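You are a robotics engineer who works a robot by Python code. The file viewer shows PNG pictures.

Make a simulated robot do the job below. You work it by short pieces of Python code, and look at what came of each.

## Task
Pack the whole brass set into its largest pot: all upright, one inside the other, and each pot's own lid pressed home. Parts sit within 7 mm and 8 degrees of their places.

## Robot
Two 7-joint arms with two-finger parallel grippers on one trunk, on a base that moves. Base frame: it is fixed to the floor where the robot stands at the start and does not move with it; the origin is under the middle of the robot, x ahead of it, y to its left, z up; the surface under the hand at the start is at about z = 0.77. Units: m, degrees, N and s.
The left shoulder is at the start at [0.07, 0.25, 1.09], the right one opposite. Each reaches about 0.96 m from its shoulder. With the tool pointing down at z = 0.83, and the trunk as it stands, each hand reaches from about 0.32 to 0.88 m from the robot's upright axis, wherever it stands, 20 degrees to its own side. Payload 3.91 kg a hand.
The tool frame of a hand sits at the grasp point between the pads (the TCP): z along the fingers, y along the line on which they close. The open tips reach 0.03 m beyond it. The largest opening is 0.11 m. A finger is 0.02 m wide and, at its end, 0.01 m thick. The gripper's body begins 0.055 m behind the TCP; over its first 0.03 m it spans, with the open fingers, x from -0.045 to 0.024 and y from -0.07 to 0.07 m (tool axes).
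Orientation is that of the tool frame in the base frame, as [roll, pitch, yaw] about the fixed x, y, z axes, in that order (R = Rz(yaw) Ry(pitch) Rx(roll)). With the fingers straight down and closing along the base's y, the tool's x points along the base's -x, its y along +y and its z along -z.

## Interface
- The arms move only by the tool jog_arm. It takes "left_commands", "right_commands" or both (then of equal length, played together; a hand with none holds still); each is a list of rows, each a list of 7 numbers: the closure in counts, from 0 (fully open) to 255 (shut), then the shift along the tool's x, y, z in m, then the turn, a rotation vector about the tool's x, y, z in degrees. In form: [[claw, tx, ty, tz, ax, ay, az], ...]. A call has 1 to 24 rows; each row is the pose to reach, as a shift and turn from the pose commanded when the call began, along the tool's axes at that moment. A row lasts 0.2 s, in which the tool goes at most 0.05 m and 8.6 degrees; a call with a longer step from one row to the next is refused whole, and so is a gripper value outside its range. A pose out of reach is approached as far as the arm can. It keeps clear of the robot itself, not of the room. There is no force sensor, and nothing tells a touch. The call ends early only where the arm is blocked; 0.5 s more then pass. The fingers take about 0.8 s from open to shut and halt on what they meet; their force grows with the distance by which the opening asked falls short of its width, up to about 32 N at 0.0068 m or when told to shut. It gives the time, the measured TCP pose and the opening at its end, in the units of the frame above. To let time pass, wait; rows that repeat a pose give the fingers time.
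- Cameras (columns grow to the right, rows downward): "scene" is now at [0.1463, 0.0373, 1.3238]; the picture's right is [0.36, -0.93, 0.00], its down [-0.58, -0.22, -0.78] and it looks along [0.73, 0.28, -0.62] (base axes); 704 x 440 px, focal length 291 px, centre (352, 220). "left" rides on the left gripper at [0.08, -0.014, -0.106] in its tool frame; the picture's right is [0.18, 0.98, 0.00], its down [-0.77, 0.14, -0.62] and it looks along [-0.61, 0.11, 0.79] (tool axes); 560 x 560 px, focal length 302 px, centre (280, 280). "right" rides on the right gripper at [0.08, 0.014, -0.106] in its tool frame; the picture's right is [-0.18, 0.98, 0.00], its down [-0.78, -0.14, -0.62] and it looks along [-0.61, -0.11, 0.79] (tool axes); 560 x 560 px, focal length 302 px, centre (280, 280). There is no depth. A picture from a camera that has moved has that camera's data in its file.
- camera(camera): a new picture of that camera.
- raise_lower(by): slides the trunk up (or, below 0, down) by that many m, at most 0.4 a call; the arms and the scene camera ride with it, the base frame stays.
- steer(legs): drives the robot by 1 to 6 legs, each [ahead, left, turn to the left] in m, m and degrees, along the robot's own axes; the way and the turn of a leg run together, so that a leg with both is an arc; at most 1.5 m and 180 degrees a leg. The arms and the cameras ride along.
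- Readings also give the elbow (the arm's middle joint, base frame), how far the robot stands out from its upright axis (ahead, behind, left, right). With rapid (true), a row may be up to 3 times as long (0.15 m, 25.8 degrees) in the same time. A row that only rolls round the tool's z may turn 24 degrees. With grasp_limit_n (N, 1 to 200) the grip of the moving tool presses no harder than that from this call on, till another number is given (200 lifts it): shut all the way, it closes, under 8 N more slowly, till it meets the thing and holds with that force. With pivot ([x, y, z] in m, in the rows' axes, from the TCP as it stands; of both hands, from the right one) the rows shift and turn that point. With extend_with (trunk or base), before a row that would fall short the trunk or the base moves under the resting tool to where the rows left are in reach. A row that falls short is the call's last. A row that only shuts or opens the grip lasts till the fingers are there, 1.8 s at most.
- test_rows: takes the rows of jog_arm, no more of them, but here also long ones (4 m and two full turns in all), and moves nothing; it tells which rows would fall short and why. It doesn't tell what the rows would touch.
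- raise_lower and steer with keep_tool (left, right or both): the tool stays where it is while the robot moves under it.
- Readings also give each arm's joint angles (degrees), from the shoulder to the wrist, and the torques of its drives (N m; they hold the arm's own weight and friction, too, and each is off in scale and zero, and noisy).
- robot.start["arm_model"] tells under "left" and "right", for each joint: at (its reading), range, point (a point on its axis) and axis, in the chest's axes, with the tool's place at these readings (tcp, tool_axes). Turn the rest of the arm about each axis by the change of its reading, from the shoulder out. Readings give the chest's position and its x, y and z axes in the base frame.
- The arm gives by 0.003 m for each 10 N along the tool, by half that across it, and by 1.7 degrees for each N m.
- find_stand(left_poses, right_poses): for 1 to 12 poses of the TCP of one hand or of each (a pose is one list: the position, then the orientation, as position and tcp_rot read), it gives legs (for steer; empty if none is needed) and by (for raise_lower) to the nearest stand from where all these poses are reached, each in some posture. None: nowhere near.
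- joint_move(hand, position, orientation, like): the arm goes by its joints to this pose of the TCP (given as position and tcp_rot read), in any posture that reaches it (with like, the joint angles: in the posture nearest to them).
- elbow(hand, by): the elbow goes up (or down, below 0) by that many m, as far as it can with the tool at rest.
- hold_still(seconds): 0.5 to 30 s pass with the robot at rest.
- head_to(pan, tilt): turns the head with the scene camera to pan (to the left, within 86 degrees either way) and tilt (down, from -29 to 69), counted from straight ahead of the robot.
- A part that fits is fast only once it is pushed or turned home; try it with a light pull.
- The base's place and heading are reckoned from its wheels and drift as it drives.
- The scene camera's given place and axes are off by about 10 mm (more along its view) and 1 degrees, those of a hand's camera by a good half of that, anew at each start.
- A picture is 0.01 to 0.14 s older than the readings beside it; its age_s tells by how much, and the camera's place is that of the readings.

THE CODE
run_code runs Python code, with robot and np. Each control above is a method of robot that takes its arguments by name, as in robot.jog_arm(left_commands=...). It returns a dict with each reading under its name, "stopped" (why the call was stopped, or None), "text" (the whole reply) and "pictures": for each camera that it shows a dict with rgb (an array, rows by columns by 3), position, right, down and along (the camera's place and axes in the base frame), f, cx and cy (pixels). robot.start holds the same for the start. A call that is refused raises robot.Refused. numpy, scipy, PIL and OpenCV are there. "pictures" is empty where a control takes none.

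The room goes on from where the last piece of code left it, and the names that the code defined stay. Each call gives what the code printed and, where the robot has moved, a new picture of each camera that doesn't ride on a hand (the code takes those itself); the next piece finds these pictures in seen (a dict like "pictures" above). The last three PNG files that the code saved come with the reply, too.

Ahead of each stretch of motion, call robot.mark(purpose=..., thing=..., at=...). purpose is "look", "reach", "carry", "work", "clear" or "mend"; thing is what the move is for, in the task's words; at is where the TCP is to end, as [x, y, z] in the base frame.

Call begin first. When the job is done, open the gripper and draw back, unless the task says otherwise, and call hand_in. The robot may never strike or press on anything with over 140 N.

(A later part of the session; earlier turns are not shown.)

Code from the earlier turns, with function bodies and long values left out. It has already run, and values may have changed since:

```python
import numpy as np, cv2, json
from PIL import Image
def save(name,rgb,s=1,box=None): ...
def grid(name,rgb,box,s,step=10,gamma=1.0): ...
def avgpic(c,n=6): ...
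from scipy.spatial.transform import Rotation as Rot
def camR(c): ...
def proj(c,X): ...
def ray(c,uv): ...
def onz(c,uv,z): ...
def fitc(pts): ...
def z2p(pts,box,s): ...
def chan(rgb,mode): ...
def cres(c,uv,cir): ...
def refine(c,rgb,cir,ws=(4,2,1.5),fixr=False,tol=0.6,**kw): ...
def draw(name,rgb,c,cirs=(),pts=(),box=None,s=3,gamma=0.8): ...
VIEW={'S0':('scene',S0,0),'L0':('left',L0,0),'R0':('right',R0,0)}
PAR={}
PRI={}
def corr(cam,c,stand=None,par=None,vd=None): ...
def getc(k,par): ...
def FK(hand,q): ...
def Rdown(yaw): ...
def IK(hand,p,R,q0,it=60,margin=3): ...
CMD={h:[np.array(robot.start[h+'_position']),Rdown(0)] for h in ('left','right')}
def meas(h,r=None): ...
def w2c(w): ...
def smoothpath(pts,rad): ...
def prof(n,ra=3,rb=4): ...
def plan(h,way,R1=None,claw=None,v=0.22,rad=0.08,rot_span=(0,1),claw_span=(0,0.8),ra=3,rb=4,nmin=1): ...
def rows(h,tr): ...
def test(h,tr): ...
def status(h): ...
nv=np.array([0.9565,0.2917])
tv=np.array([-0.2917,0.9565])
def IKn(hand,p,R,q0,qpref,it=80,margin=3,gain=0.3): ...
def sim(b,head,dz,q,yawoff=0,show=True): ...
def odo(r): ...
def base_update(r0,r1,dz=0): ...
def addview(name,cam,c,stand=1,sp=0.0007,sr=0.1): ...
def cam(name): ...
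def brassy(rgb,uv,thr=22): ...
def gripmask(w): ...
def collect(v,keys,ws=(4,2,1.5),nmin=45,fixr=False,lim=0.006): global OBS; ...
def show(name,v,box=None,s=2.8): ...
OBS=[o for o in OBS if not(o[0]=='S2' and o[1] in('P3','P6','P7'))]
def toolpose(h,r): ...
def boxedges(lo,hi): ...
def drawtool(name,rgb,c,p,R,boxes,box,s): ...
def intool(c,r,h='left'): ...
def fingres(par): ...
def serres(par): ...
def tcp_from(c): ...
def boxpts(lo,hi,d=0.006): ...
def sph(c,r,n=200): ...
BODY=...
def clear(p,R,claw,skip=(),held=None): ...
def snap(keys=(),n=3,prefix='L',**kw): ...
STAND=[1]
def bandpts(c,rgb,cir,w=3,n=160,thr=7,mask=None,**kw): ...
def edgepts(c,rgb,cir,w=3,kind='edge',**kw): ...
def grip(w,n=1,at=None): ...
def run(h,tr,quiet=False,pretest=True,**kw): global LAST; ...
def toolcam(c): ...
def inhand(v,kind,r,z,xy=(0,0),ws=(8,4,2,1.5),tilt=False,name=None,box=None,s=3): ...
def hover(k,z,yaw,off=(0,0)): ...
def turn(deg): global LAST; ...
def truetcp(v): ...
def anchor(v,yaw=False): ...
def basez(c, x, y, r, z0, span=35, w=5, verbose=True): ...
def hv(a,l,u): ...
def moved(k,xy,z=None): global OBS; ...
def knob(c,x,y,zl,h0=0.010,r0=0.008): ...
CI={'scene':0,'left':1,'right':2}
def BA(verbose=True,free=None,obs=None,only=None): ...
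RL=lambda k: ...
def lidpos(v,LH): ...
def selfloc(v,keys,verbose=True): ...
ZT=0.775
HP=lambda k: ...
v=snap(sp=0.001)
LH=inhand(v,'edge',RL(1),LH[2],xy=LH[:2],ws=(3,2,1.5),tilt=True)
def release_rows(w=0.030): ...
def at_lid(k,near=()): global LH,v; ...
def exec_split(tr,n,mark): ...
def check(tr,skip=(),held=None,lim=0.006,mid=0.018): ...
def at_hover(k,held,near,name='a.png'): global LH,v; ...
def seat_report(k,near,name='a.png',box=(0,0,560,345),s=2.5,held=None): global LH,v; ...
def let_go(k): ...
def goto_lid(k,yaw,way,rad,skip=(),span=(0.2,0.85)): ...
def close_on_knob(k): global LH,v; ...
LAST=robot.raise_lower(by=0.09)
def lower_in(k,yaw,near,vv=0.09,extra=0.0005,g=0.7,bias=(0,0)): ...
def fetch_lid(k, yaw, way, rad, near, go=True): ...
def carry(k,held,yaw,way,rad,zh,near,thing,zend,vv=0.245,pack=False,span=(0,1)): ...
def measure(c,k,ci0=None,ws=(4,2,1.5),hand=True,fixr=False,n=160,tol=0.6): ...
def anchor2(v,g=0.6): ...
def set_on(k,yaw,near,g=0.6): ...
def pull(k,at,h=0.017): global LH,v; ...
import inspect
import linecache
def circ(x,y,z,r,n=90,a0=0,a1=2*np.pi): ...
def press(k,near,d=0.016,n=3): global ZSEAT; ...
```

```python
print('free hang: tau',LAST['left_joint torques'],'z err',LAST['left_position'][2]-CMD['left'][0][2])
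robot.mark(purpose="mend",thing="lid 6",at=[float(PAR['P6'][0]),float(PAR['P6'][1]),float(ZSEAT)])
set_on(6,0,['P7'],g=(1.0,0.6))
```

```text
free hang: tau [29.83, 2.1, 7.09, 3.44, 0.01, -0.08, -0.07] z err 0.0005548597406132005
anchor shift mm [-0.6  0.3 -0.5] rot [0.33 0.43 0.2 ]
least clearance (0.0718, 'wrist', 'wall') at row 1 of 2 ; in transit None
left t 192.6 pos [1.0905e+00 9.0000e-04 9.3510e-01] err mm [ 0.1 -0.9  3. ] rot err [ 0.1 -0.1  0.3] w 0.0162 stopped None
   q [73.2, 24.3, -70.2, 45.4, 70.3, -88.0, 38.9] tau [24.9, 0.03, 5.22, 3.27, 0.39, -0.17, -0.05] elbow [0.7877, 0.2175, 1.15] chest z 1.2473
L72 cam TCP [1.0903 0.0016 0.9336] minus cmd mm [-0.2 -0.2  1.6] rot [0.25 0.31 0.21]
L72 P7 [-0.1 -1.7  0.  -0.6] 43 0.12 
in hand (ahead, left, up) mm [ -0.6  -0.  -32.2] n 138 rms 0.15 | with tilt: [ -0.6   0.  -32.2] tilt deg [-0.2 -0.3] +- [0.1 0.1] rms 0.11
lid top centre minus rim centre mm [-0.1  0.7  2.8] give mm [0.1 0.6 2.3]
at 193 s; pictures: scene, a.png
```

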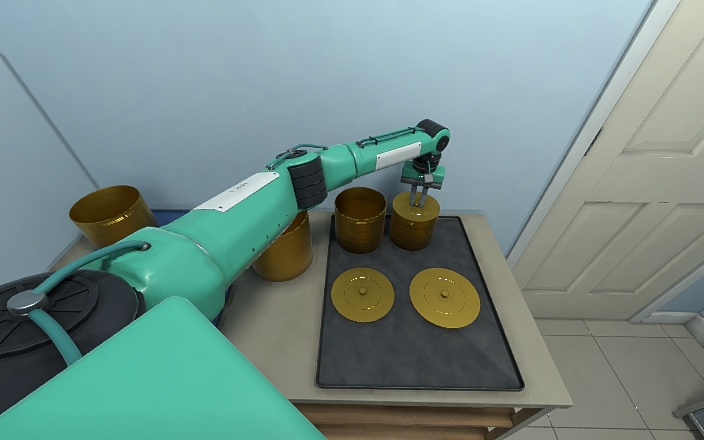

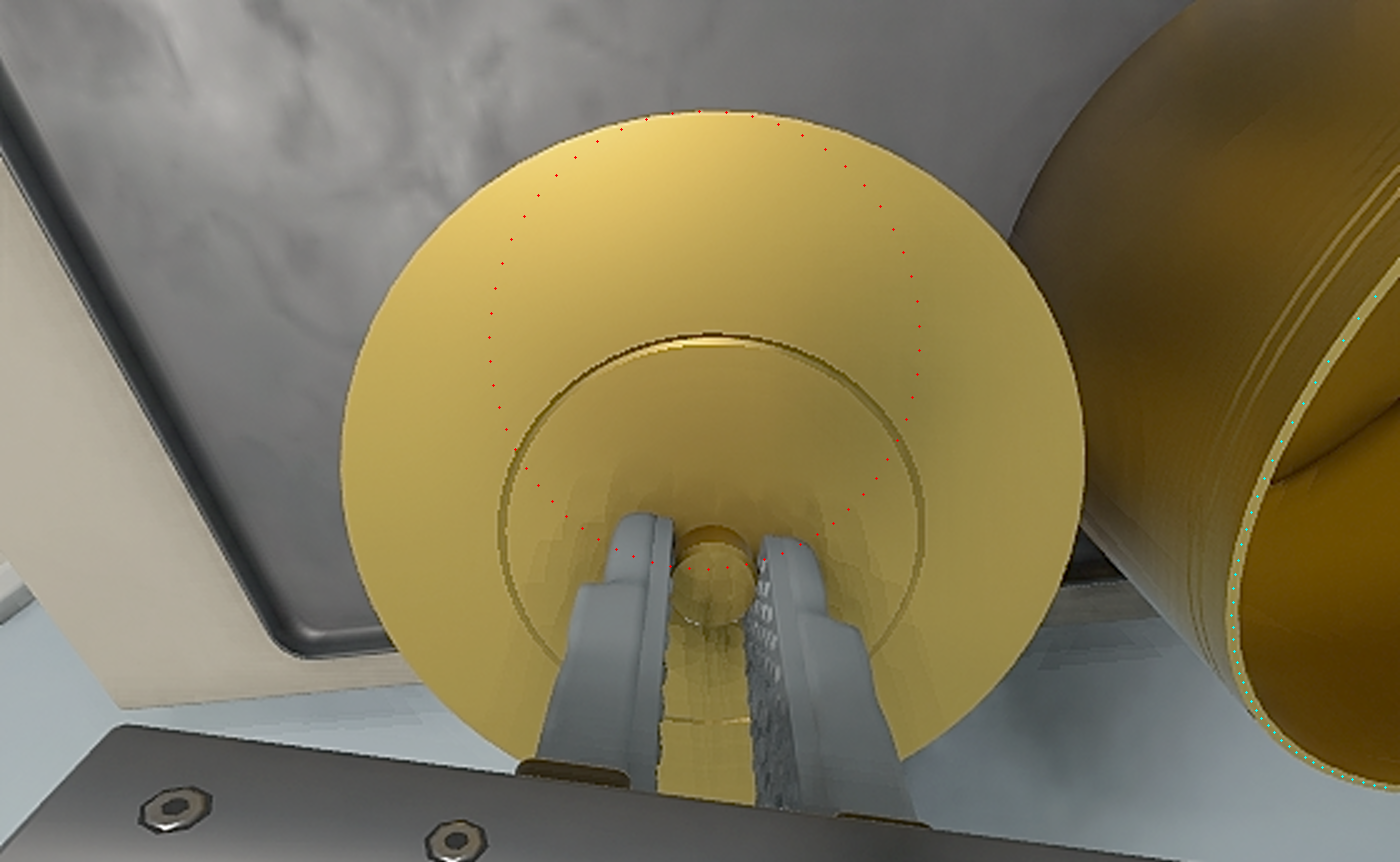

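```python
S=avgpic('scene',12); cs=corr('scene',S,STAND[0])
x,y,z,r=PAR['P6']; cl_=[(x,y,ZT,r+.0013),(*lidpos(v,LH),RL(6))]
x,y,z,r=PAR['P7']; cl_+=[(x,y,ZT,r+.0013),(x,y,z,r+.0013)]
u_=proj(cs,[1.09,0.0,0.85])[0].round()
box_=(u_[0]-40,u_[1]-38,u_[0]+36,u_[1]+38)
a_=draw(None,S['rgb'],cs,cl_,box=box_,s=11,gamma=0.6); b_=draw(None,S['rgb'],cs,[],box=box_,s=11,gamma=0.6)
Image.fromarray(np.hstack([a_,b_])).save('a.png')
```

```text
at 193 s; pictures: a.png
```

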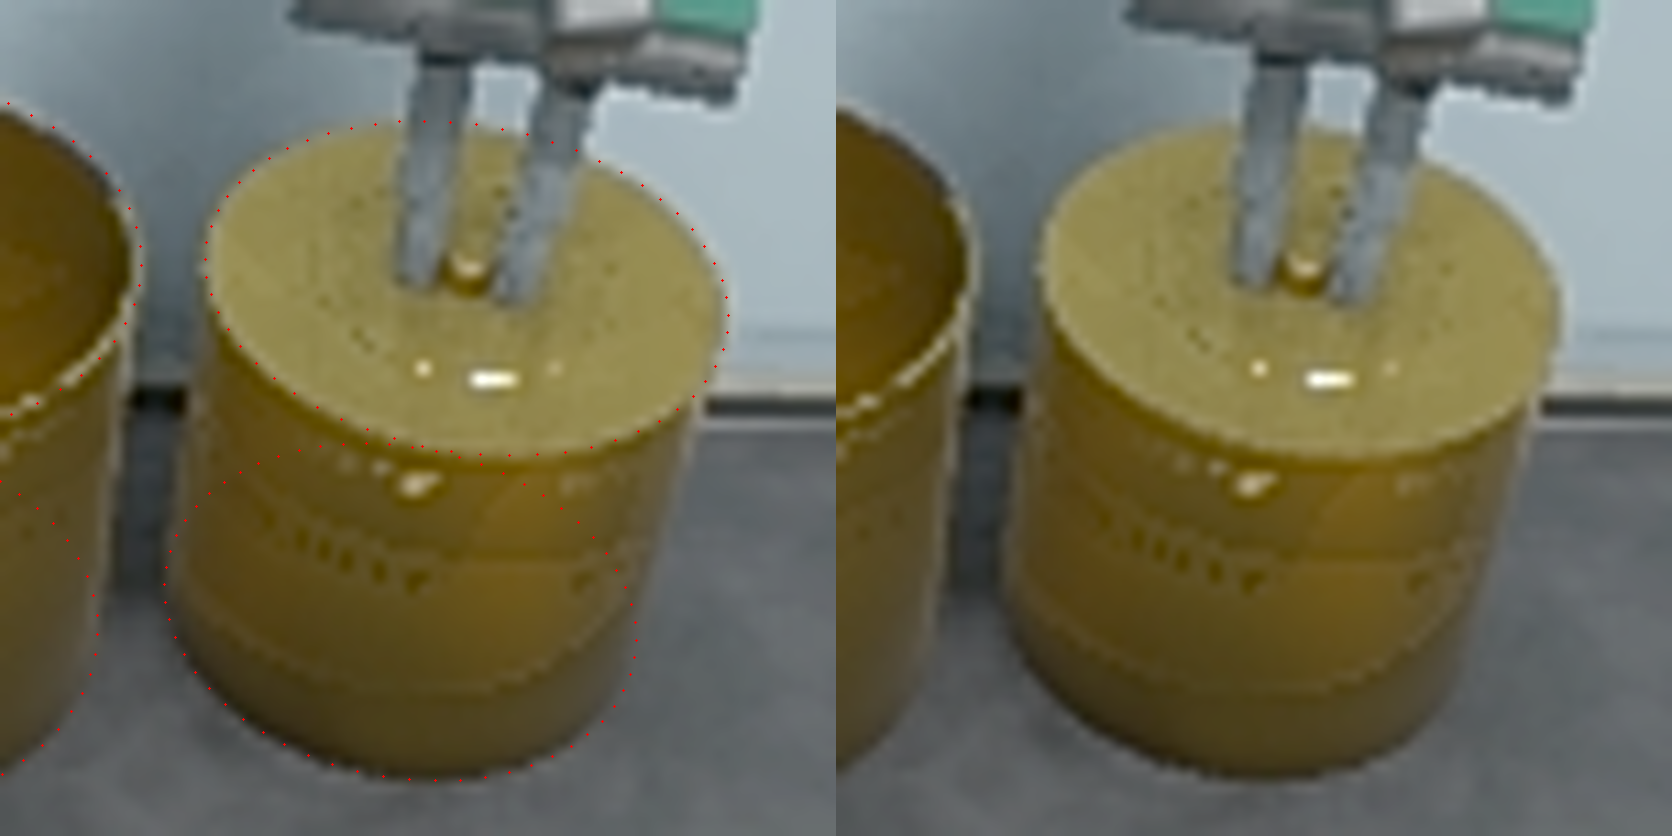

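```python
z0m=LAST['left_position'][2]; print('seat z measured',z0m)
press(6,['P7'],d=0.023,n=4)
print('tau',LAST['left_joint torques'])
p0=CMD['left'][0].copy(); R=CMD['left'][1]; q=lambda z: np.r_[p0[:2],z]
zs_=z0m-0.0006
robot.mark(purpose="work",thing="lid 6",at=[float(x) for x in q(zs_+0.006)])
PL=[]
def rec():
    PL.append((CMD['left'][0][2]-zs_,LAST['left_position'][2]-z0m,LAST['left_joint torques'][0],LAST['left_joint torques'][2],LAST['left_joint torques'][3],LAST['chest position'][0],LAST['left_width']))
    print('cmd %+.1f mm  measured %+.1f mm  tau1 %.1f tau3 %.1f tau4 %.1f chest x %.4f w %.4f'%(PL[-1][0]*1000,PL[-1][1]*1000,*PL[-1][2:]))
run('left',[(255,q(zs_-0.016),R),(255,q(zs_-0.006),R),(255,q(zs_-0.001),R),(255,q(zs_+0.0012),R)],quiet=True); rec()
for dz in (0.0025,0.004):
    run('left',[(255,q(zs_+dz),R)],quiet=True); rec()
    if PL[-1][0]-PL[-1][1]<0.0008: break
```

```text
seat z measured 0.9351
left t 193.7 pos [1.0903e+00 8.0000e-04 9.3500e-01] err mm [-0.1 -1.  25.9] rot err [ 0.  -0.3  0.2] w 0.0162 stopped None
   q [73.1, 23.2, -69.9, 43.0, 69.8, -87.3, 37.7] tau [-0.77, -3.83, -3.2, -0.26, 0.82, 1.16, -0.06] elbow [0.7903, 0.2141, 1.1463] chest z 1.2477
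L73 cam TCP [1.0899 0.0015 0.9346] minus cmd mm [-0.5 -0.3 25.5] rot [ 0.14 -0.09  0.12]
L73 P7 [ 0.2 -0.1  0.   0. ] 43 0.11 
in hand (ahead, left, up) mm [ -0.7   0.1 -32.1] n 139 rms 0.14 | with tilt: [ -0.7   0.1 -32.1] tilt deg [-0.1  0.2] +- [0.1 0.1] rms 0.12
lid top centre minus rim centre mm [-0.6  0.2  3.1] give mm [-0.5  0.1 25.4]
tau [-0.77, -3.83, -3.2, -0.26, 0.82, 1.16, -0.06]
cmd +1.2 mm  measured +0.0 mm  tau1 32.4 tau3 7.5 tau4 4.8 chest x 0.2534 w 0.0162
cmd +2.5 mm  measured +0.0 mm  tau1 34.5 tau3 8.6 tau4 5.1 chest x 0.2537 w 0.0162
cmd +4.0 mm  measured +0.0 mm  tau1 37.4 tau3 9.2 tau4 5.5 chest x 0.2541 w 0.0162
at 196 s; pictures: scene
```

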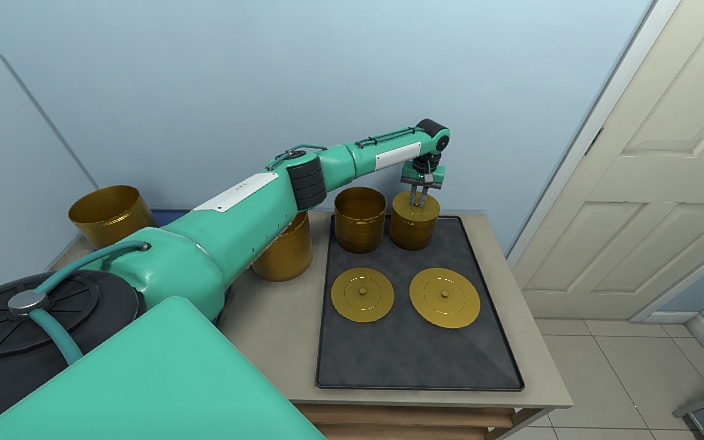

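```python
for dz in (0.005,0.006,0.007,0.008,0.009,0.010):
    run('left',[(255,q(zs_+dz),R)],quiet=True); rec()
    if PL[-1][1]>0.0012: break
```

```text
cmd +5.0 mm  measured +6.2 mm  tau1 30.8 tau3 6.3 tau4 3.5 chest x 0.2531 w 0.0162
at 196 s; pictures: scene
```

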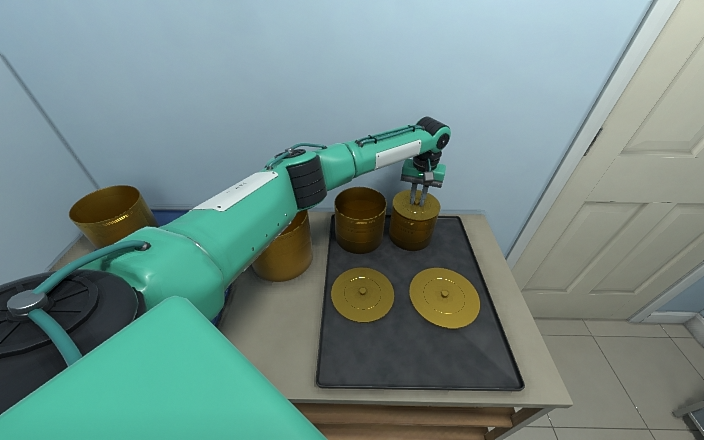

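```python
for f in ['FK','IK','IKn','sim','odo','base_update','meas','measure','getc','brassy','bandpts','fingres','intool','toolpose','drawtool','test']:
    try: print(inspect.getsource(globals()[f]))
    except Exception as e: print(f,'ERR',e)
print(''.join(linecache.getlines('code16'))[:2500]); print({k:(np.round(X.min(0),3),np.round(X.max(0),3)) for k,X in BODY.items()}); print(STAND,PAR['c_left'],PAR.get('c_right'),PAR['c_scene'],{k:PAR[k] for k in PAR if k.startswith('s_')},PAR.get('fing'),CI)
print(robot.start['stands out'],robot.start['chest position'])
```

```text
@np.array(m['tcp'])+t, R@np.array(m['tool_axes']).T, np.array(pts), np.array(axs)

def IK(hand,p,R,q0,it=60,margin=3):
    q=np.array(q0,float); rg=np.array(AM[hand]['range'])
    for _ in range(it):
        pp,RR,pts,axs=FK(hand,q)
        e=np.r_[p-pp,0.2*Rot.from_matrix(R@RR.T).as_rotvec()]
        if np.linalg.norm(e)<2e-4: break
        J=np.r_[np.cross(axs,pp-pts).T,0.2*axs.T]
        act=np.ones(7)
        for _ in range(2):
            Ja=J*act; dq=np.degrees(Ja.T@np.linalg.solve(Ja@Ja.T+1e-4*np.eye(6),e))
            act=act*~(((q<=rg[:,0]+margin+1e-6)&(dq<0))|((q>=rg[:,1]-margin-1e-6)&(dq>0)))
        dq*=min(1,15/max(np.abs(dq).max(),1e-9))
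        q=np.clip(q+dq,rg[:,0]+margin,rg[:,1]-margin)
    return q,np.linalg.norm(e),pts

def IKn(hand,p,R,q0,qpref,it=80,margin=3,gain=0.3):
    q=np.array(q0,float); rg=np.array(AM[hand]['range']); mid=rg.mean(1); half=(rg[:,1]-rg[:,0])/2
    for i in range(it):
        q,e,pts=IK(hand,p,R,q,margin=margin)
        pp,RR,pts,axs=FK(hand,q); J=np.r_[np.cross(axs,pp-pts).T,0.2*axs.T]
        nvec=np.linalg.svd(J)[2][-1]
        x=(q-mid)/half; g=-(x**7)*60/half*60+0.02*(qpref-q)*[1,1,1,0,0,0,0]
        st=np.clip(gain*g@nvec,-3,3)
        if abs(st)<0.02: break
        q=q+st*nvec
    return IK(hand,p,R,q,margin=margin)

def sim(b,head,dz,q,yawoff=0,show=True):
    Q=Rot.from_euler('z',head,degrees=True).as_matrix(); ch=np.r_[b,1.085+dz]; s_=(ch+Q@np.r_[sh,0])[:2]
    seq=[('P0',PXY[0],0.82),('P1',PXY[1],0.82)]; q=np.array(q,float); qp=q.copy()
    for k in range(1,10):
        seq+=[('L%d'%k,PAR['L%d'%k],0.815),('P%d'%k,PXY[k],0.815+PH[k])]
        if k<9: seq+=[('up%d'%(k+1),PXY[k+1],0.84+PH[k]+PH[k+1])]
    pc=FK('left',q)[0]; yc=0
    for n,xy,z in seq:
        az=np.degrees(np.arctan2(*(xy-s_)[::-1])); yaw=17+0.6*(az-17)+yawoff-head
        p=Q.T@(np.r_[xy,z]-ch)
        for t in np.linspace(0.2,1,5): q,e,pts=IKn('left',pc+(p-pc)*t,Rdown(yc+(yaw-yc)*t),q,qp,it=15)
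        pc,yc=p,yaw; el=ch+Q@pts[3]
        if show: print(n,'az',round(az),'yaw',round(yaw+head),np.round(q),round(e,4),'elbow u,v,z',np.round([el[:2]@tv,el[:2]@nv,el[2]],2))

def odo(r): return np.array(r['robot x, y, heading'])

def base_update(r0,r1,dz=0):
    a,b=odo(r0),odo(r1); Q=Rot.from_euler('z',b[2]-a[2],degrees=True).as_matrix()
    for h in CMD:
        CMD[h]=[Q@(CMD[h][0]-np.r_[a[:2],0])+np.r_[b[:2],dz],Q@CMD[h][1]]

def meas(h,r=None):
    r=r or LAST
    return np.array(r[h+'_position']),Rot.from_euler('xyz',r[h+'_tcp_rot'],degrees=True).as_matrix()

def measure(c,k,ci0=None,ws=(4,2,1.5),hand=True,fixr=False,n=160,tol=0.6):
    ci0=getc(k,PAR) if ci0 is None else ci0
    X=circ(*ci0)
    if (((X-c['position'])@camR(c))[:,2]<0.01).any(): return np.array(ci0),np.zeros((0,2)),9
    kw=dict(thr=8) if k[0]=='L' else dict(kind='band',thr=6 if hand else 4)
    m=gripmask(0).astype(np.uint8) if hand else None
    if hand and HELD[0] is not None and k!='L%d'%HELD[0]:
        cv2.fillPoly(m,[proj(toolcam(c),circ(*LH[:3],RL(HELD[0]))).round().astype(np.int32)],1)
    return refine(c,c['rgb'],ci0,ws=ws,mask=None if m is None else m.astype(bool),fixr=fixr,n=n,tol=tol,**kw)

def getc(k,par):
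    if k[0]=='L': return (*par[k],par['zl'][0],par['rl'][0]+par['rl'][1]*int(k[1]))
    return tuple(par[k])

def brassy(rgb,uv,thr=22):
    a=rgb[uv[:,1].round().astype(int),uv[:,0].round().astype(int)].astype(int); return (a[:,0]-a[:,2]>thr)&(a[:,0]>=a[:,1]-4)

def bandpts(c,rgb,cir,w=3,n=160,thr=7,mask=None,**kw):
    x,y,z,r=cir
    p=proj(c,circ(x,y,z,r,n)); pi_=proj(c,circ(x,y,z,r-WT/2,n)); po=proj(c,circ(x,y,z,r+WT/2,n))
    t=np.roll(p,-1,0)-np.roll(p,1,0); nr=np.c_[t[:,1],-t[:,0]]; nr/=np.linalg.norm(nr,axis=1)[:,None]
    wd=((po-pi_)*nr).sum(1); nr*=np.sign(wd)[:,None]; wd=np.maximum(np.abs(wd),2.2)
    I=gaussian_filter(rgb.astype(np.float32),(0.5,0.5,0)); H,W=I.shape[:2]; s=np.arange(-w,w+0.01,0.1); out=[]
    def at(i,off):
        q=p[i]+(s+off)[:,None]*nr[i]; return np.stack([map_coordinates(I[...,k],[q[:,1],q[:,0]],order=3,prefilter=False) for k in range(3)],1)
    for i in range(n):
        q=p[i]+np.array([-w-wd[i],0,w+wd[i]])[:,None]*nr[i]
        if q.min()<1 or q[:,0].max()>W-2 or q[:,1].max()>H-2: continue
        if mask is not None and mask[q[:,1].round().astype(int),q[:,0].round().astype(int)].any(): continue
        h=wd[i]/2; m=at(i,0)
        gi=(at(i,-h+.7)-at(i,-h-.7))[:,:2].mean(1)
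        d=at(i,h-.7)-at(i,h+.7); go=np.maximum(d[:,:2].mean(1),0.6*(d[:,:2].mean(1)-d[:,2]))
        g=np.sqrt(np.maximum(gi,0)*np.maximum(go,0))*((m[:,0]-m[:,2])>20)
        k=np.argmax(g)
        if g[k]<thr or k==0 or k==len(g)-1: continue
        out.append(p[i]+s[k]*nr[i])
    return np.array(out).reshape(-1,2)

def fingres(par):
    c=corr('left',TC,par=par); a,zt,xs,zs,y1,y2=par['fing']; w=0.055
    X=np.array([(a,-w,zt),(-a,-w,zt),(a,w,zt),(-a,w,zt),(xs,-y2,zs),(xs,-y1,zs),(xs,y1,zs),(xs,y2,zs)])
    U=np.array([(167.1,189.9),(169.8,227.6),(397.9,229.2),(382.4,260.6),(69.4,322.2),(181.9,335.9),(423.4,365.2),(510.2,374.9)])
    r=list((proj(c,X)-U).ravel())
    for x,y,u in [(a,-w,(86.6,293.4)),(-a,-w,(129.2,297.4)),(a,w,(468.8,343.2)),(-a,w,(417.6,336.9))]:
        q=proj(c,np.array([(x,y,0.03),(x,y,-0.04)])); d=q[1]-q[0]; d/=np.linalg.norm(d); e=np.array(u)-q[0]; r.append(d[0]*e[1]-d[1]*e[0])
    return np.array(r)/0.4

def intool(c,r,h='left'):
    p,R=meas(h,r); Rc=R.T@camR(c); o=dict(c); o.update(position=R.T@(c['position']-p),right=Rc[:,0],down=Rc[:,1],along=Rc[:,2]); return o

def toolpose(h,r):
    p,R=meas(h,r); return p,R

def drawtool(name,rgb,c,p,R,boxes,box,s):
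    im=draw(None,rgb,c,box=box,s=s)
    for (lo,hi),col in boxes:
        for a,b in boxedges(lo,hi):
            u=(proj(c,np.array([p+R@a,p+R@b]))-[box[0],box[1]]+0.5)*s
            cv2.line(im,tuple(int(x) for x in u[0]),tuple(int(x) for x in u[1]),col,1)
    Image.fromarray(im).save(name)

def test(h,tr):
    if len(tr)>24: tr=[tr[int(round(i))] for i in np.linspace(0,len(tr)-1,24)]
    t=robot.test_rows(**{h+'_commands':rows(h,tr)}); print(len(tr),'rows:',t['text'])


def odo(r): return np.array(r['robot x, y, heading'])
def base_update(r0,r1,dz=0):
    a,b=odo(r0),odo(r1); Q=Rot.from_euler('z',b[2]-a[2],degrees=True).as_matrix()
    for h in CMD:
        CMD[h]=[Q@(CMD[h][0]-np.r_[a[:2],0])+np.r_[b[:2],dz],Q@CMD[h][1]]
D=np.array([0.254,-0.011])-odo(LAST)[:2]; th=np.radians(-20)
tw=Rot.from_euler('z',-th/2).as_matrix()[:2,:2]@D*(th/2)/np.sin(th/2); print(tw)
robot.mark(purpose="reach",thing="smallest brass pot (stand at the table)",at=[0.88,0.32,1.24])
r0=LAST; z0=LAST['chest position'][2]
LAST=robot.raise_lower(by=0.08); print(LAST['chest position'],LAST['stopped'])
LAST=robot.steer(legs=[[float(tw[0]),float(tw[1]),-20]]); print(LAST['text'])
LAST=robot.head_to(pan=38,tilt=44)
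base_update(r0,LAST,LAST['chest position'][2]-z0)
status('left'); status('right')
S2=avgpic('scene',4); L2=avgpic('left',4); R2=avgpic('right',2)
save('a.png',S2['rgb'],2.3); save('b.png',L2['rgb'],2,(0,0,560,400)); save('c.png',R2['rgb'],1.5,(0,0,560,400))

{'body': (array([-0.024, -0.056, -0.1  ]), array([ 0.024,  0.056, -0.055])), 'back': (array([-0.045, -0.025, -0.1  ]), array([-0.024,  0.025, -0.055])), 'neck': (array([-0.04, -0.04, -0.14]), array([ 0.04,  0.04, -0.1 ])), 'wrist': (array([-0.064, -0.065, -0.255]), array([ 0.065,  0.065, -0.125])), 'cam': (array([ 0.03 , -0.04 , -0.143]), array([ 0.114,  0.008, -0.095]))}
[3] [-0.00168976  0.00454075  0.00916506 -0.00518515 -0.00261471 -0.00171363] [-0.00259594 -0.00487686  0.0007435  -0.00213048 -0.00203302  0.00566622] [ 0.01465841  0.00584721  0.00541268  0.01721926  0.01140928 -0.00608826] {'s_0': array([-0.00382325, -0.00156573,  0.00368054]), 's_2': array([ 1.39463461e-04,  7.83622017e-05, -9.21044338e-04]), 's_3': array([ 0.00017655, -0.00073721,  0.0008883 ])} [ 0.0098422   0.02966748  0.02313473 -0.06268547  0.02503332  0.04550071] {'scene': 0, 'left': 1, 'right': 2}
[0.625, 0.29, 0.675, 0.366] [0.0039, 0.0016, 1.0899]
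at 196 s; pictures: none, as the robot has not moved
```

```python
S=avgpic('scene',4); cs=corr('scene',S,STAND[0])
P=onz(cs,np.array([(572,405),(300,401),(484,213),(524,388),(317,386)],float),0.772)
print(np.c_[P[:,:2]@nv,P[:,:2]@tv].round(3))
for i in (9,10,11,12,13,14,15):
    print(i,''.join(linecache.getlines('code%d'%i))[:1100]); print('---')
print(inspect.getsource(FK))
Rc=avgpic('right',2); Image.fromarray(Rc['rgb']).resize((840,840)).save('b.png')
print([ (k,VIEW[k][0]) for k in VIEW if VIEW[k][0]!='left'])
```

```text
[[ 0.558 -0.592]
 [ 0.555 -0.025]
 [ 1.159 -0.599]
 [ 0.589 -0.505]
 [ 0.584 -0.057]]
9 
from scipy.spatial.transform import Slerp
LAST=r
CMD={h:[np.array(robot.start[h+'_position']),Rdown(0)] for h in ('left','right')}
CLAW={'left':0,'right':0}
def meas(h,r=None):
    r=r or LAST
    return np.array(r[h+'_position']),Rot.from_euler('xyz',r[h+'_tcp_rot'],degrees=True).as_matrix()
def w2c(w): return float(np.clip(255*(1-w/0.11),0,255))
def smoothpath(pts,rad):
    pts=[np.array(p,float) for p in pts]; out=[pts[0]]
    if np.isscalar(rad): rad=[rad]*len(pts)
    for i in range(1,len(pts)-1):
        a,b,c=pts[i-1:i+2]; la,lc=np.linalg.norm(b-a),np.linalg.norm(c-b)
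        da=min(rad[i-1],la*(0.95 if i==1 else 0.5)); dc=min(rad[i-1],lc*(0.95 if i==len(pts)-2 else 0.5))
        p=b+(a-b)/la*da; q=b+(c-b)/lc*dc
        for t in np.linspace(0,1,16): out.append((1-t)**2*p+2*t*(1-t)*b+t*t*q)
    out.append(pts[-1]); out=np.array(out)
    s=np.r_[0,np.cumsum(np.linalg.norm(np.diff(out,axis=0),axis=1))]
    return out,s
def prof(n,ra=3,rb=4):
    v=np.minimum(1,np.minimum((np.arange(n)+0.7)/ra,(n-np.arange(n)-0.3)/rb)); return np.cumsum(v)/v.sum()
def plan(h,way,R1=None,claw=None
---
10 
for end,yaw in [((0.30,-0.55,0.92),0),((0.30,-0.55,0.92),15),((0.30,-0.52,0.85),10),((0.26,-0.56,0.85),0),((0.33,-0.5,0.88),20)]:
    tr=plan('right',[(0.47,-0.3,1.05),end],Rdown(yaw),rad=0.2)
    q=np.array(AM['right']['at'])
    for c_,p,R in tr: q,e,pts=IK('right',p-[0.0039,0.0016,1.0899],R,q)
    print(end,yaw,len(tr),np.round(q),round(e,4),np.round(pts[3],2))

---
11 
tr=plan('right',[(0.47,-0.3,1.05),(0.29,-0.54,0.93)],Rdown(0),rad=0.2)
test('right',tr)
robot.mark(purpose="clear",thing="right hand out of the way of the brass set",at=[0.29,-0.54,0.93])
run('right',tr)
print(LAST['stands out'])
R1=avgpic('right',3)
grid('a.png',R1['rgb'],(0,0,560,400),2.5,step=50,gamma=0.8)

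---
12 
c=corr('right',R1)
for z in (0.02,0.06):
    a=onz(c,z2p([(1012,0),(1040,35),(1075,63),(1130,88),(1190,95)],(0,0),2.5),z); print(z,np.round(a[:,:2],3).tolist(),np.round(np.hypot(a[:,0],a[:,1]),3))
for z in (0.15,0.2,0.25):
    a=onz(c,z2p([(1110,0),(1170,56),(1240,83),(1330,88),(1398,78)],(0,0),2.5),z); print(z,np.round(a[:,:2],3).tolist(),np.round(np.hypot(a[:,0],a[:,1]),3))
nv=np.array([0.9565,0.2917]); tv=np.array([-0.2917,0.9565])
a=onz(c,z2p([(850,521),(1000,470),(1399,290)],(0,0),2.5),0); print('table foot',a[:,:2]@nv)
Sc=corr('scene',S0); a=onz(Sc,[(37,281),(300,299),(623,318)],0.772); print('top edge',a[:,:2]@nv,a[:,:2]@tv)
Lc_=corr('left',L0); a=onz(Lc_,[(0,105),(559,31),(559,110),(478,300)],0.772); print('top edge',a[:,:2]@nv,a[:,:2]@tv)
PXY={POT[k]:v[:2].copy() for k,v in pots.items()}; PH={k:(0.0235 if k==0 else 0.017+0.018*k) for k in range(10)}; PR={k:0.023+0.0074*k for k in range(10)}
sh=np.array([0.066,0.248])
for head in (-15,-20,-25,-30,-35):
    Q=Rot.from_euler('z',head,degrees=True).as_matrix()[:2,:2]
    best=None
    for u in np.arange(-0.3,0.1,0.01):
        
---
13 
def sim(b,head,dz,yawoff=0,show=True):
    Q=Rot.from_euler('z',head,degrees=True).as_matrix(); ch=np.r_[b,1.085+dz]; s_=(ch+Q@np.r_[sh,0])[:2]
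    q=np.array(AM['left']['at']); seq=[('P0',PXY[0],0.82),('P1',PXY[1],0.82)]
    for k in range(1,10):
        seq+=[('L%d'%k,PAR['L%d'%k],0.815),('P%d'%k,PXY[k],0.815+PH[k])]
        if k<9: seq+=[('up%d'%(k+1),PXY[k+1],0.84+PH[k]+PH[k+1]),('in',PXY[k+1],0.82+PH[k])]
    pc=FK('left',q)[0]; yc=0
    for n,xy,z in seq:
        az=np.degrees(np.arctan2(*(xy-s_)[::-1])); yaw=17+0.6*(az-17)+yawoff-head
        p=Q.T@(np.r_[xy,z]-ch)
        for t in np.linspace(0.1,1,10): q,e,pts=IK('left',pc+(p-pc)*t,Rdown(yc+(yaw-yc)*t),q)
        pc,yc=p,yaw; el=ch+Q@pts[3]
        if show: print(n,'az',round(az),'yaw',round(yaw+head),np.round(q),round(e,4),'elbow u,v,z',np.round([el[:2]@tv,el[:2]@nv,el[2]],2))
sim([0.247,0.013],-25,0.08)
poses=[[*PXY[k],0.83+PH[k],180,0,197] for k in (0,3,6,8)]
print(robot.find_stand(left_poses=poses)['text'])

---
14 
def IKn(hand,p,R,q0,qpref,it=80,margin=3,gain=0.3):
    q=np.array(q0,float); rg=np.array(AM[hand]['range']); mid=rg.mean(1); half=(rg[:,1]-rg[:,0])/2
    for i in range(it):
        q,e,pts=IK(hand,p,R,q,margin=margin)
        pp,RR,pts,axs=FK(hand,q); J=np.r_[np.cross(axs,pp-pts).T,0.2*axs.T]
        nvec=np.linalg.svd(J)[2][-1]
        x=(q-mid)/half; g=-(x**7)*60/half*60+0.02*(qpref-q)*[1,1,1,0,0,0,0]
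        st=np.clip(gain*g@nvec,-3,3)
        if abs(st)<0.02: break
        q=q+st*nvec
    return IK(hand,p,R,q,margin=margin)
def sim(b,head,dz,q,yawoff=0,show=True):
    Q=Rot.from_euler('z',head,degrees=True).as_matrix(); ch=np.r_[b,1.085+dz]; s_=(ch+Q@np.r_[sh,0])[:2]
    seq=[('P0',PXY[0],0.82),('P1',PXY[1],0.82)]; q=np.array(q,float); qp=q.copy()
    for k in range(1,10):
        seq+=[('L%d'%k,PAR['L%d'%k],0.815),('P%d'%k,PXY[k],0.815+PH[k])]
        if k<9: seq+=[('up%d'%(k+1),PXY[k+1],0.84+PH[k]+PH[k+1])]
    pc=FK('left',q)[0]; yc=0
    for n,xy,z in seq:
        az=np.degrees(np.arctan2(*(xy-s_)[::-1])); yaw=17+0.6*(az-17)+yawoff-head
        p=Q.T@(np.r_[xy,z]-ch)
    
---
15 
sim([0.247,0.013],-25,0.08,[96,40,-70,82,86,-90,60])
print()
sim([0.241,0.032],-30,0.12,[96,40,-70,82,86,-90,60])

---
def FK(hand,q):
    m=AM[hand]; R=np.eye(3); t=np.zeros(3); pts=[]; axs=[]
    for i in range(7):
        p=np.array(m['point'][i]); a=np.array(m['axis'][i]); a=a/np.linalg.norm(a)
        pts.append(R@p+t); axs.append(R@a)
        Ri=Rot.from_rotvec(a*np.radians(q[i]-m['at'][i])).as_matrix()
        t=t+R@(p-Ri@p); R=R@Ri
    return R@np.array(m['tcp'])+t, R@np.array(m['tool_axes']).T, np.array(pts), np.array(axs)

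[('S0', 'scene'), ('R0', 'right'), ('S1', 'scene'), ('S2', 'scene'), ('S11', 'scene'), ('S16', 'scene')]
at 196 s; pictures: b.png
```

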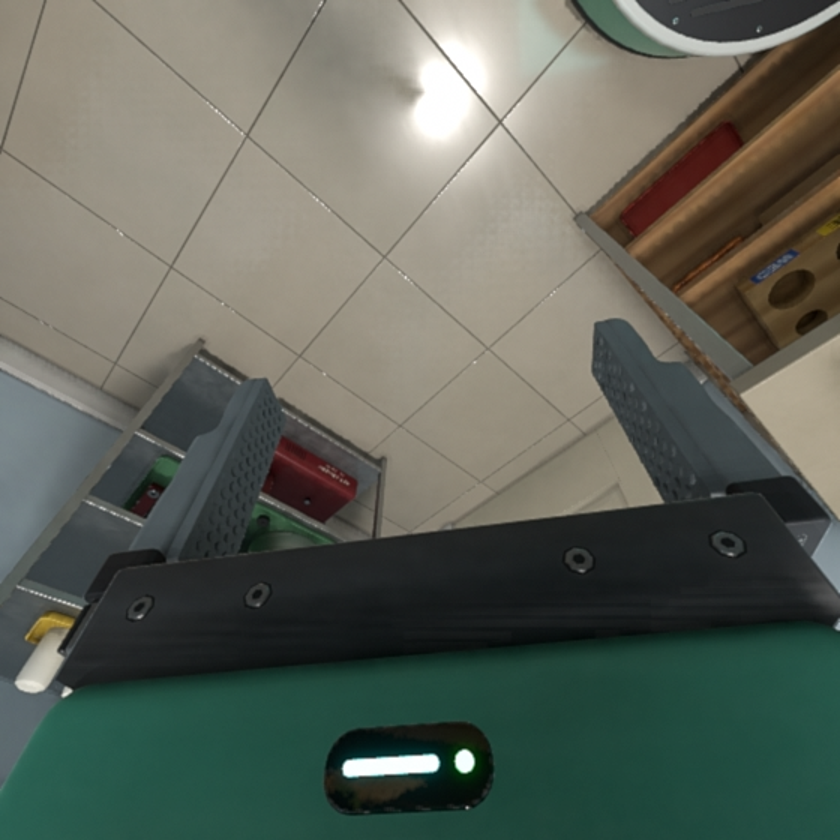

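```python
print([round(float(np.linalg.norm(FK('left',[0,90,0,e,0,0,0])[2][5]-FK('left',[0,90,0,e,0,0,0])[2][1])),3) for e in (2,10,20,30,35,40,46,60)])
c=corr('right',Rc); a=onz(c,np.array([(200,343),(383,458),(580,217)])/1.5,0); print('shelf feet / table foot v,u',np.c_[a[:,:2]@nv,a[:,:2]@tv].round(2))
def e2(b): return np.array([np.cos(np.radians(b)),np.sin(np.radians(b))])
def Rlean(yaw,lean=0,roll=0): return Rot.from_euler('z',yaw,degrees=True).as_matrix()@Rot.from_euler('y',-lean,degrees=True).as_matrix()@Rot.from_euler('x',roll,degrees=True).as_matrix()@Rdown(0)
print('tool z at lean 15',Rlean(0,15)[:,2].round(3))
def shd(b,head,h,p,R,zc=1.247):
    s=np.r_[b+0.072*e2(head)+(0.248 if h=='left' else -0.252)*e2(head+90),zc]; return np.linalg.norm(p-0.19*R[:,2]-s)
def two(b,head,k,yaw,lean,ri,zs,wl=0.06,wr=0.06):
    d=0
    for z in zs:
        for h,sg,w in (('left',1,wl),('right',-1,wr)):
            R=Rlean(yaw,lean); tip=np.r_[PAR[k][:2]+sg*(ri+w/2)*e2(yaw+90),z]; d=max(d,shd(b,head,h,tip-0.03*R[:,2],R))
    return d
for lean in (0,10,15):
    res=[]
    for ub in np.arange(-0.30,-0.05,0.02):
        b=0.24*nv+ub*tv
        for head in range(0,30,2):
            m=lambda k,ln,ri,zs,**kw: min((round(two(b,head,k,y,ln,ri,zs,**kw),3),y) for y in range(-40,60,2))
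            r6=m('P6',lean,0.067,(0.89,0.95)); r9=m('P9',lean,0.067,(0.89,1.09)); r7=m('P7',lean,0.074,(0.9,0.95)); r8=m('P9',0,0.082,(0.91,0.97),wl=0.0)
            p8=shd(b,head,'left',np.r_[PAR['P8'][:2]+0.083*e2(195),0.94],Rdown(0))
            res.append((max(r6[0],r9[0],r8[0],r7[0]),round(ub,2),head,r6,r7,r9,r8,round(p8,3)))
    res.sort(); print('lean',lean)
    for r_ in res[:3]+[x for x in res if x[-1]<0.74][:3]+[x for x in res if x[1]==-0.08][:1]: print('  ',r_)
```

```text
[0.771, 0.771, 0.765, 0.754, 0.746, 0.737, 0.724, 0.687]
shelf feet / table foot v,u [[ 0.04 -1.54]
 [ 0.74 -1.53]
 [ 0.58 -0.57]]
tool z at lean 15 [ 0.259  0.    -0.966]
lean 0
   (np.float64(0.764), np.float64(-0.28), 26, (np.float64(0.764), 48), (np.float64(0.76), 24), (np.float64(0.763), -16), (np.float64(0.746), -14), np.float64(0.876))
   (np.float64(0.764), np.float64(-0.26), 22, (np.float64(0.763), 38), (np.float64(0.757), 18), (np.float64(0.764), -34), (np.float64(0.746), -34), np.float64(0.851))
   (np.float64(0.765), np.float64(-0.28), 28, (np.float64(0.765), 54), (np.float64(0.759), 30), (np.float64(0.76), -8), (np.float64(0.745), -6), np.float64(0.882))
   (np.float64(0.778), np.float64(-0.14), 6, (np.float64(0.778), 8), (np.float64(0.752), -12), (np.float64(0.752), -38), (np.float64(0.734), -40), np.float64(0.738))
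   (np.float64(0.779), np.float64(-0.14), 0, (np.float64(0.779), -8), (np.float64(0.756), -30), (np.float64(0.775), -40), (np.float64(0.757), -40), np.float64(0.73))
   (np.float64(0.779), np.float64(-0.14), 2, (np.float64(0.779), -2), (np.float64(0.755), -24), (np.float64(0.768), -40), (np.float64(0.75), -40), np.float64(0.732))
   (np.float64(0.792), np.float64(-0.08), 2, (np.float64(0.792), 4), (np.float64(0.754), -14), (np.float64(0.735), -40), (np.float64(0.717), -40), np.float64(0.693))
lean 10
   (np.float64(0.739), np.float64(-0.22), 20, (np.float64(0.738), 40), (np.float64(0.715), 16), (np.float64(0.739), -14), (np.float64(0.727), -34), np.float64(0.82))
   (np.float64(0.739), np.float64(-0.18), 14, (np.float64(0.739), 26), (np.float64(0.715), 4), (np.float64(0.738), -16), (np.float64(0.726), -36), np.float64(0.779))
   (np.float64(0.74), np.float64(-0.2), 18, (np.float64(0.74), 36), (np.float64(0.715), 14), (np.float64(0.734), -14), (np.float64(0.723), -38), np.float64(0.802))
   (np.float64(0.746), np.float64(-0.14), 6, (np.float64(0.742), 8), (np.float64(0.721), -14), (np.float64(0.746), -20), (np.float64(0.734), -40), np.float64(0.738))
   (np.float64(0.747), np.float64(-0.12), 4, (np.float64(0.747), 6), (np.float64(0.724), -18), (np.float64(0.742), -18), (np.float64(0.731), -40), np.float64(0.722))
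   (np.float64(0.748), np.float64(-0.12), 6, (np.float64(0.748), 10), (np.float64(0.72), -10), (np.float64(0.735), -24), (np.float64(0.723), -40), np.float64(0.725))
   (np.float64(0.757), np.float64(-0.08), 0, (np.float64(0.757), -2), (np.float64(0.728), -24), (np.float64(0.737), -26), (np.float64(0.725), -40), np.float64(0.69))
lean 15
   (np.float64(0.727), np.float64(-0.2), 18, (np.float64(0.726), 38), (np.float64(0.698), 12), (np.float64(0.727), -6), (np.float64(0.723), -38), np.float64(0.802))
   (np.float64(0.727), np.float64(-0.16), 12, (np.float64(0.726), 24), (np.float64(0.699), 0), (np.float64(0.727), -10), (np.float64(0.722), -38), np.float64(0.762))
   (np.float64(0.728), np.float64(-0.18), 16, (np.float64(0.728), 34), (np.float64(0.697), 10), (np.float64(0.723), -10), (np.float64(0.718), -38), np.float64(0.784))
   (np.float64(0.73), np.float64(-0.12), 6, (np.float64(0.73), 12), (np.float64(0.705), -12), (np.float64(0.727), -10), (np.float64(0.723), -40), np.float64(0.725))
   (np.float64(0.731), np.float64(-0.12), 8, (np.float64(0.731), 18), (np.float64(0.701), -6), (np.float64(0.72), -14), (np.float64(0.715), -40), np.float64(0.728))
   (np.float64(0.734), np.float64(-0.1), 2, (np.float64(0.734), 2), (np.float64(0.714), -22), (np.float64(0.732), -14), (np.float64(0.728), -40), np.float64(0.706))
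   (np.float64(0.739), np.float64(-0.08), 0, (np.float64(0.739), -2), (np.float64(0.717), -26), (np.float64(0.729), -14), (np.float64(0.725), -40), np.float64(0.69))
at 196 s; pictures: none, as the robot has not moved
```

```python
del q
def goto_base(xy,head):
    global LAST
    o=odo(LAST); th=np.radians(head-o[2]); D=Rot.from_euler('z',-o[2],degrees=True).as_matrix()[:2,:2]@(np.array(xy)-o[:2])
    tw=Rot.from_euler('z',-th/2).as_matrix()[:2,:2]@D*((th/2)/np.sin(th/2) if abs(th)>1e-6 else 1)
    r0=LAST; LAST=robot.steer(legs=[[float(tw[0]),float(tw[1]),float(np.degrees(th))]]); base_update(r0,LAST)
    STAND[0]+=1; k='s_%d'%STAND[0]; PAR[k]=np.zeros(3); PRI[k]=(np.zeros(3),np.array([.005,.005,np.radians(0.6)]))
    print('odo',LAST['robot x, y, heading'],LAST['stopped']); status('left'); status('right')
p0=CMD['left'][0].copy()
tr=plan('left',[p0+[0,0,0.05],(1.02,0.015,1.025)],Rdown(0),rad=0.04,v=0.2,ra=2,rb=3)
check(tr,skip=['P6'],held=(RL(6),0.007))
robot.mark(purpose="mend",thing="lid 6 (put aside until pot 6 is nested)",at=[0.79,0.585,0.811])
run('left',tr)
goto_base(0.238*nv-0.12*tv,6)
S=avgpic('scene',4); Lc=avgpic('left',3)
Image.fromarray(S['rgb']).resize((1408,880),Image.LANCZOS).save('a.png'); Image.fromarray(Lc['rgb']).resize((1120,1120),Image.LANCZOS).crop((0,0,1120,720)).save('b.png')
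```

```text
least clearance (0.0211, 'held', 'P7') at row 1 of 5 ; in transit (0.0452, 'held', 'P7')
left t 197.7 pos [1.0188 0.014  1.0266] err mm [-1.2 -1.   1.6] rot err [0.3 0.2 0.3] w 0.0162 stopped None
   q [74.6, 35.6, -67.1, 72.5, 73.8, -99.1, 53.2] tau [27.87, 1.72, 9.2, 2.87, 0.17, -0.04, -0.05] elbow [0.7797, 0.2982, 1.1654] chest z 1.2477
odo [0.2662, -0.0502, 6.8] None
left t 199.6 pos [0.9418 0.3204 1.0275] err mm [-3.5  1.7  2.5] rot err [-0.    0.22  0.2 ] w 0.0162 stopped None
   q [74.6, 35.7, -67.1, 72.5, 73.8, -99.1, 53.2] tau [27.88, 1.68, 8.7, 3.03, 0.04, 0.05, -0.1] elbow [0.6013, 0.4632, 1.1653] chest z 1.2471
right t 199.6 pos [ 0.6166 -0.5518  1.095 ] err mm [ 1.3 -1.4  1.2] rot err [0.09 0.11 0.1 ] w 0.1099 stopped None
   q [92.0, 113.8, -84.2, 129.8, -85.8, 96.3, -163.8] tau [0.91, -0.46, 5.71, -2.85, -0.09, -0.2, 0.14] elbow [0.2671, -0.6782, 1.2436] chest z 1.2471
at 200 s; pictures: scene, a.png, b.png
```

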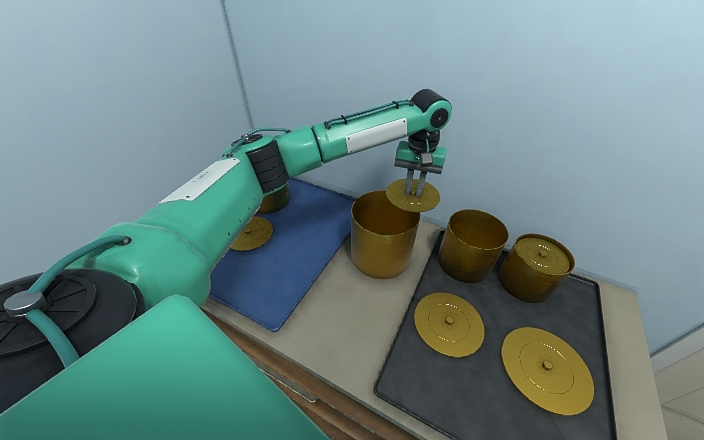

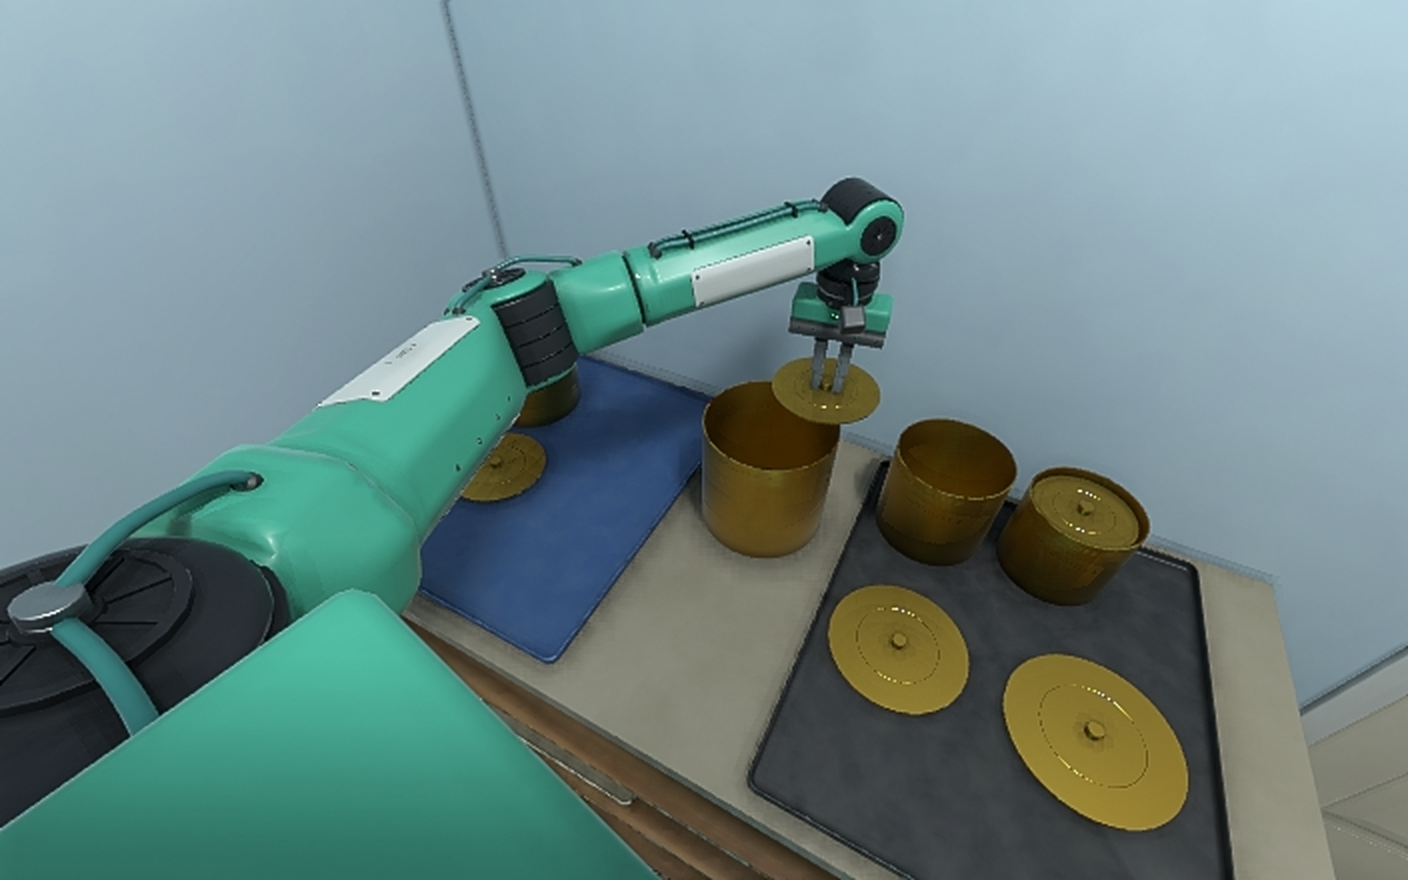

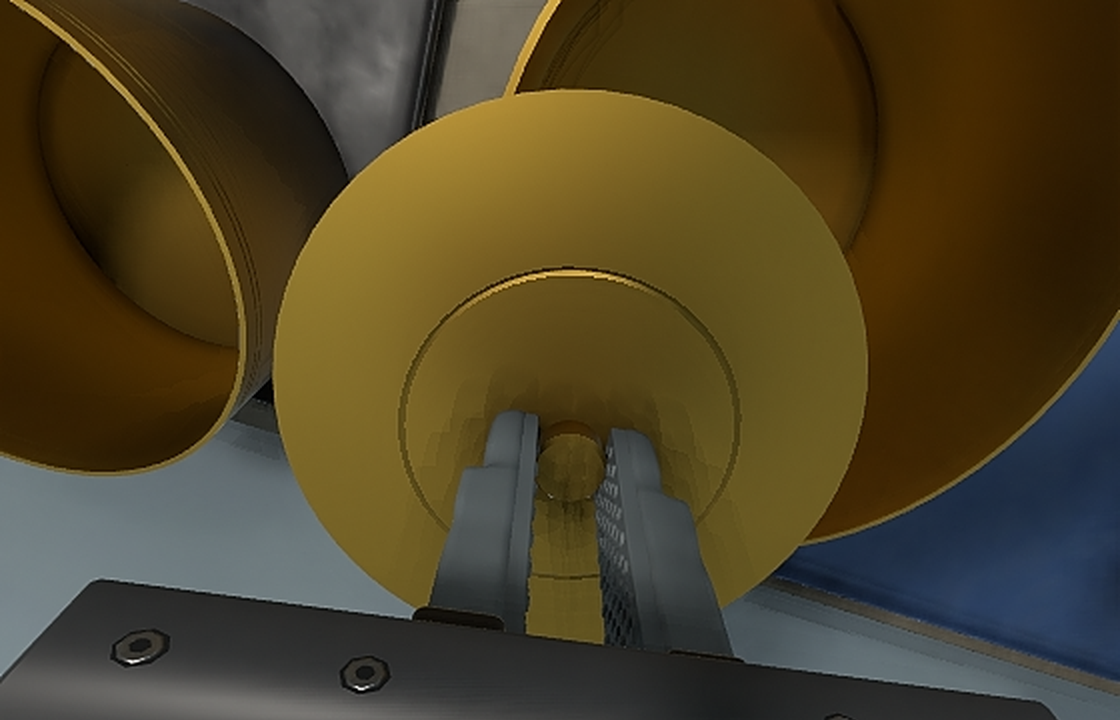

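```python
vs=snap(prefix='S',n=4); v=snap(sp=0.001)
collect(vs,['P6','P7','P9','L8','L9','L7'],ws=(4,2,1.5),nmin=25,lim=0.012,fixr=True)
collect(v,['P7','P9'],ws=(12,6,3,1.5),nmin=15,lim=0.012,fixr=True)
sk='s_%d'%STAND[0]
BA(free=[sk,'v_'+v,'v_'+vs],obs=[o for o in OBS if o[0] in(v,vs)],only=[sk,'v_'+v,'v_'+vs])
collect(vs,['P6','P7','P9','L8','L9','L7'],ws=(2,1.5),nmin=25,fixr=True); collect(v,['P7','P9'],ws=(3,1.5),nmin=15,fixr=True)
cs=cam(vs); P=onz(cs,np.array([(275,331),(350,235),(300,180),(351,198)],float),ZT); print('blue tray v,u',np.c_[P[:,:2]@nv,P[:,:2]@tv].round(3))
spot=0.93*nv+0.345*tv; print(spot)
draw('a.png',cs['rgb'],cs,[(*spot,ZT,RL(6))]+[PAR['P%d'%k] for k in (6,7,8,9)],[o[2] for o in OBS if o[0]==vs],box=(200,150,620,430),s=3.5); 
print(truetcp(v)[0],CMD['left'][0],PAR['zl'])
```

```text
L75 cam TCP [0.9407 0.3203 1.0265] minus cmd mm [-4.6  1.6  1.5] rot [0.18 0.44 0.19]
S74 P6 [-1.6 -1.1  0.   0. ] 107 0.24 
S74 P7 [-1.4 -1.3  0.   0. ] 124 0.31 
S74 P9 [ 1.2 -1.9  0.   0. ] 102 0.26 
S74 L8 [ 0.5 -0.9  0.   0. ] 160 0.13 
S74 L9 [-0.  -1.1  0.   0. ] 160 0.16 
S74 L7 [ 2.6 -1.   0.   0. ] 96 0.16 
L75 P7 [-0.4 -1.3  0.   0. ] 76 0.13 
L75 P9 [0.1 0.4 0.  0. ] 30 0.07 
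s_4 [-0.0012 -0.002   0.003 ] +- [0.7 1.3 1.3]
v_S74 [-0.0008 -0.0001  0.0002  0.0008 -0.0019 -0.0002] +- [0.6 0.6 0.5 0.9 0.8 1.1]
v_L75 [ 0.0016  0.0001 -0.0007 -0.0012 -0.0023  0.0015] +- [0.7 0.8 0.2 1.5 1.3 1.4]
S74 P6 [-0.5  0.2  0.   0. ] 113 0.22 
S74 P7 [-1.   0.2  0.   0. ] 131 0.27 
S74 P9 [ 0.2 -0.2  0.   0. ] 100 0.25 
S74 L8 [ 0.2 -0.1  0.   0. ] 160 0.18 
S74 L9 [ 0.3 -0.4  0.   0. ] 160 0.23 
S74 L7 [0.4 0.2 0.  0. ] 96 0.15 
L75 P7 [-0. -0.  0.  0.] 76 0.14 
L75 P9 [-0.1  0.1  0.   0. ] 35 0.11 
blue tray v,u [[0.592 0.212]
 [0.968 0.205]
 [1.145 0.528]
 [1.141 0.292]]
[0.7889085 0.6012735]
[0.94037923 0.32119091 1.02581424] [0.94529576 0.31865782 1.025     ] [0.7791137]
at 200 s; pictures: a.png
```

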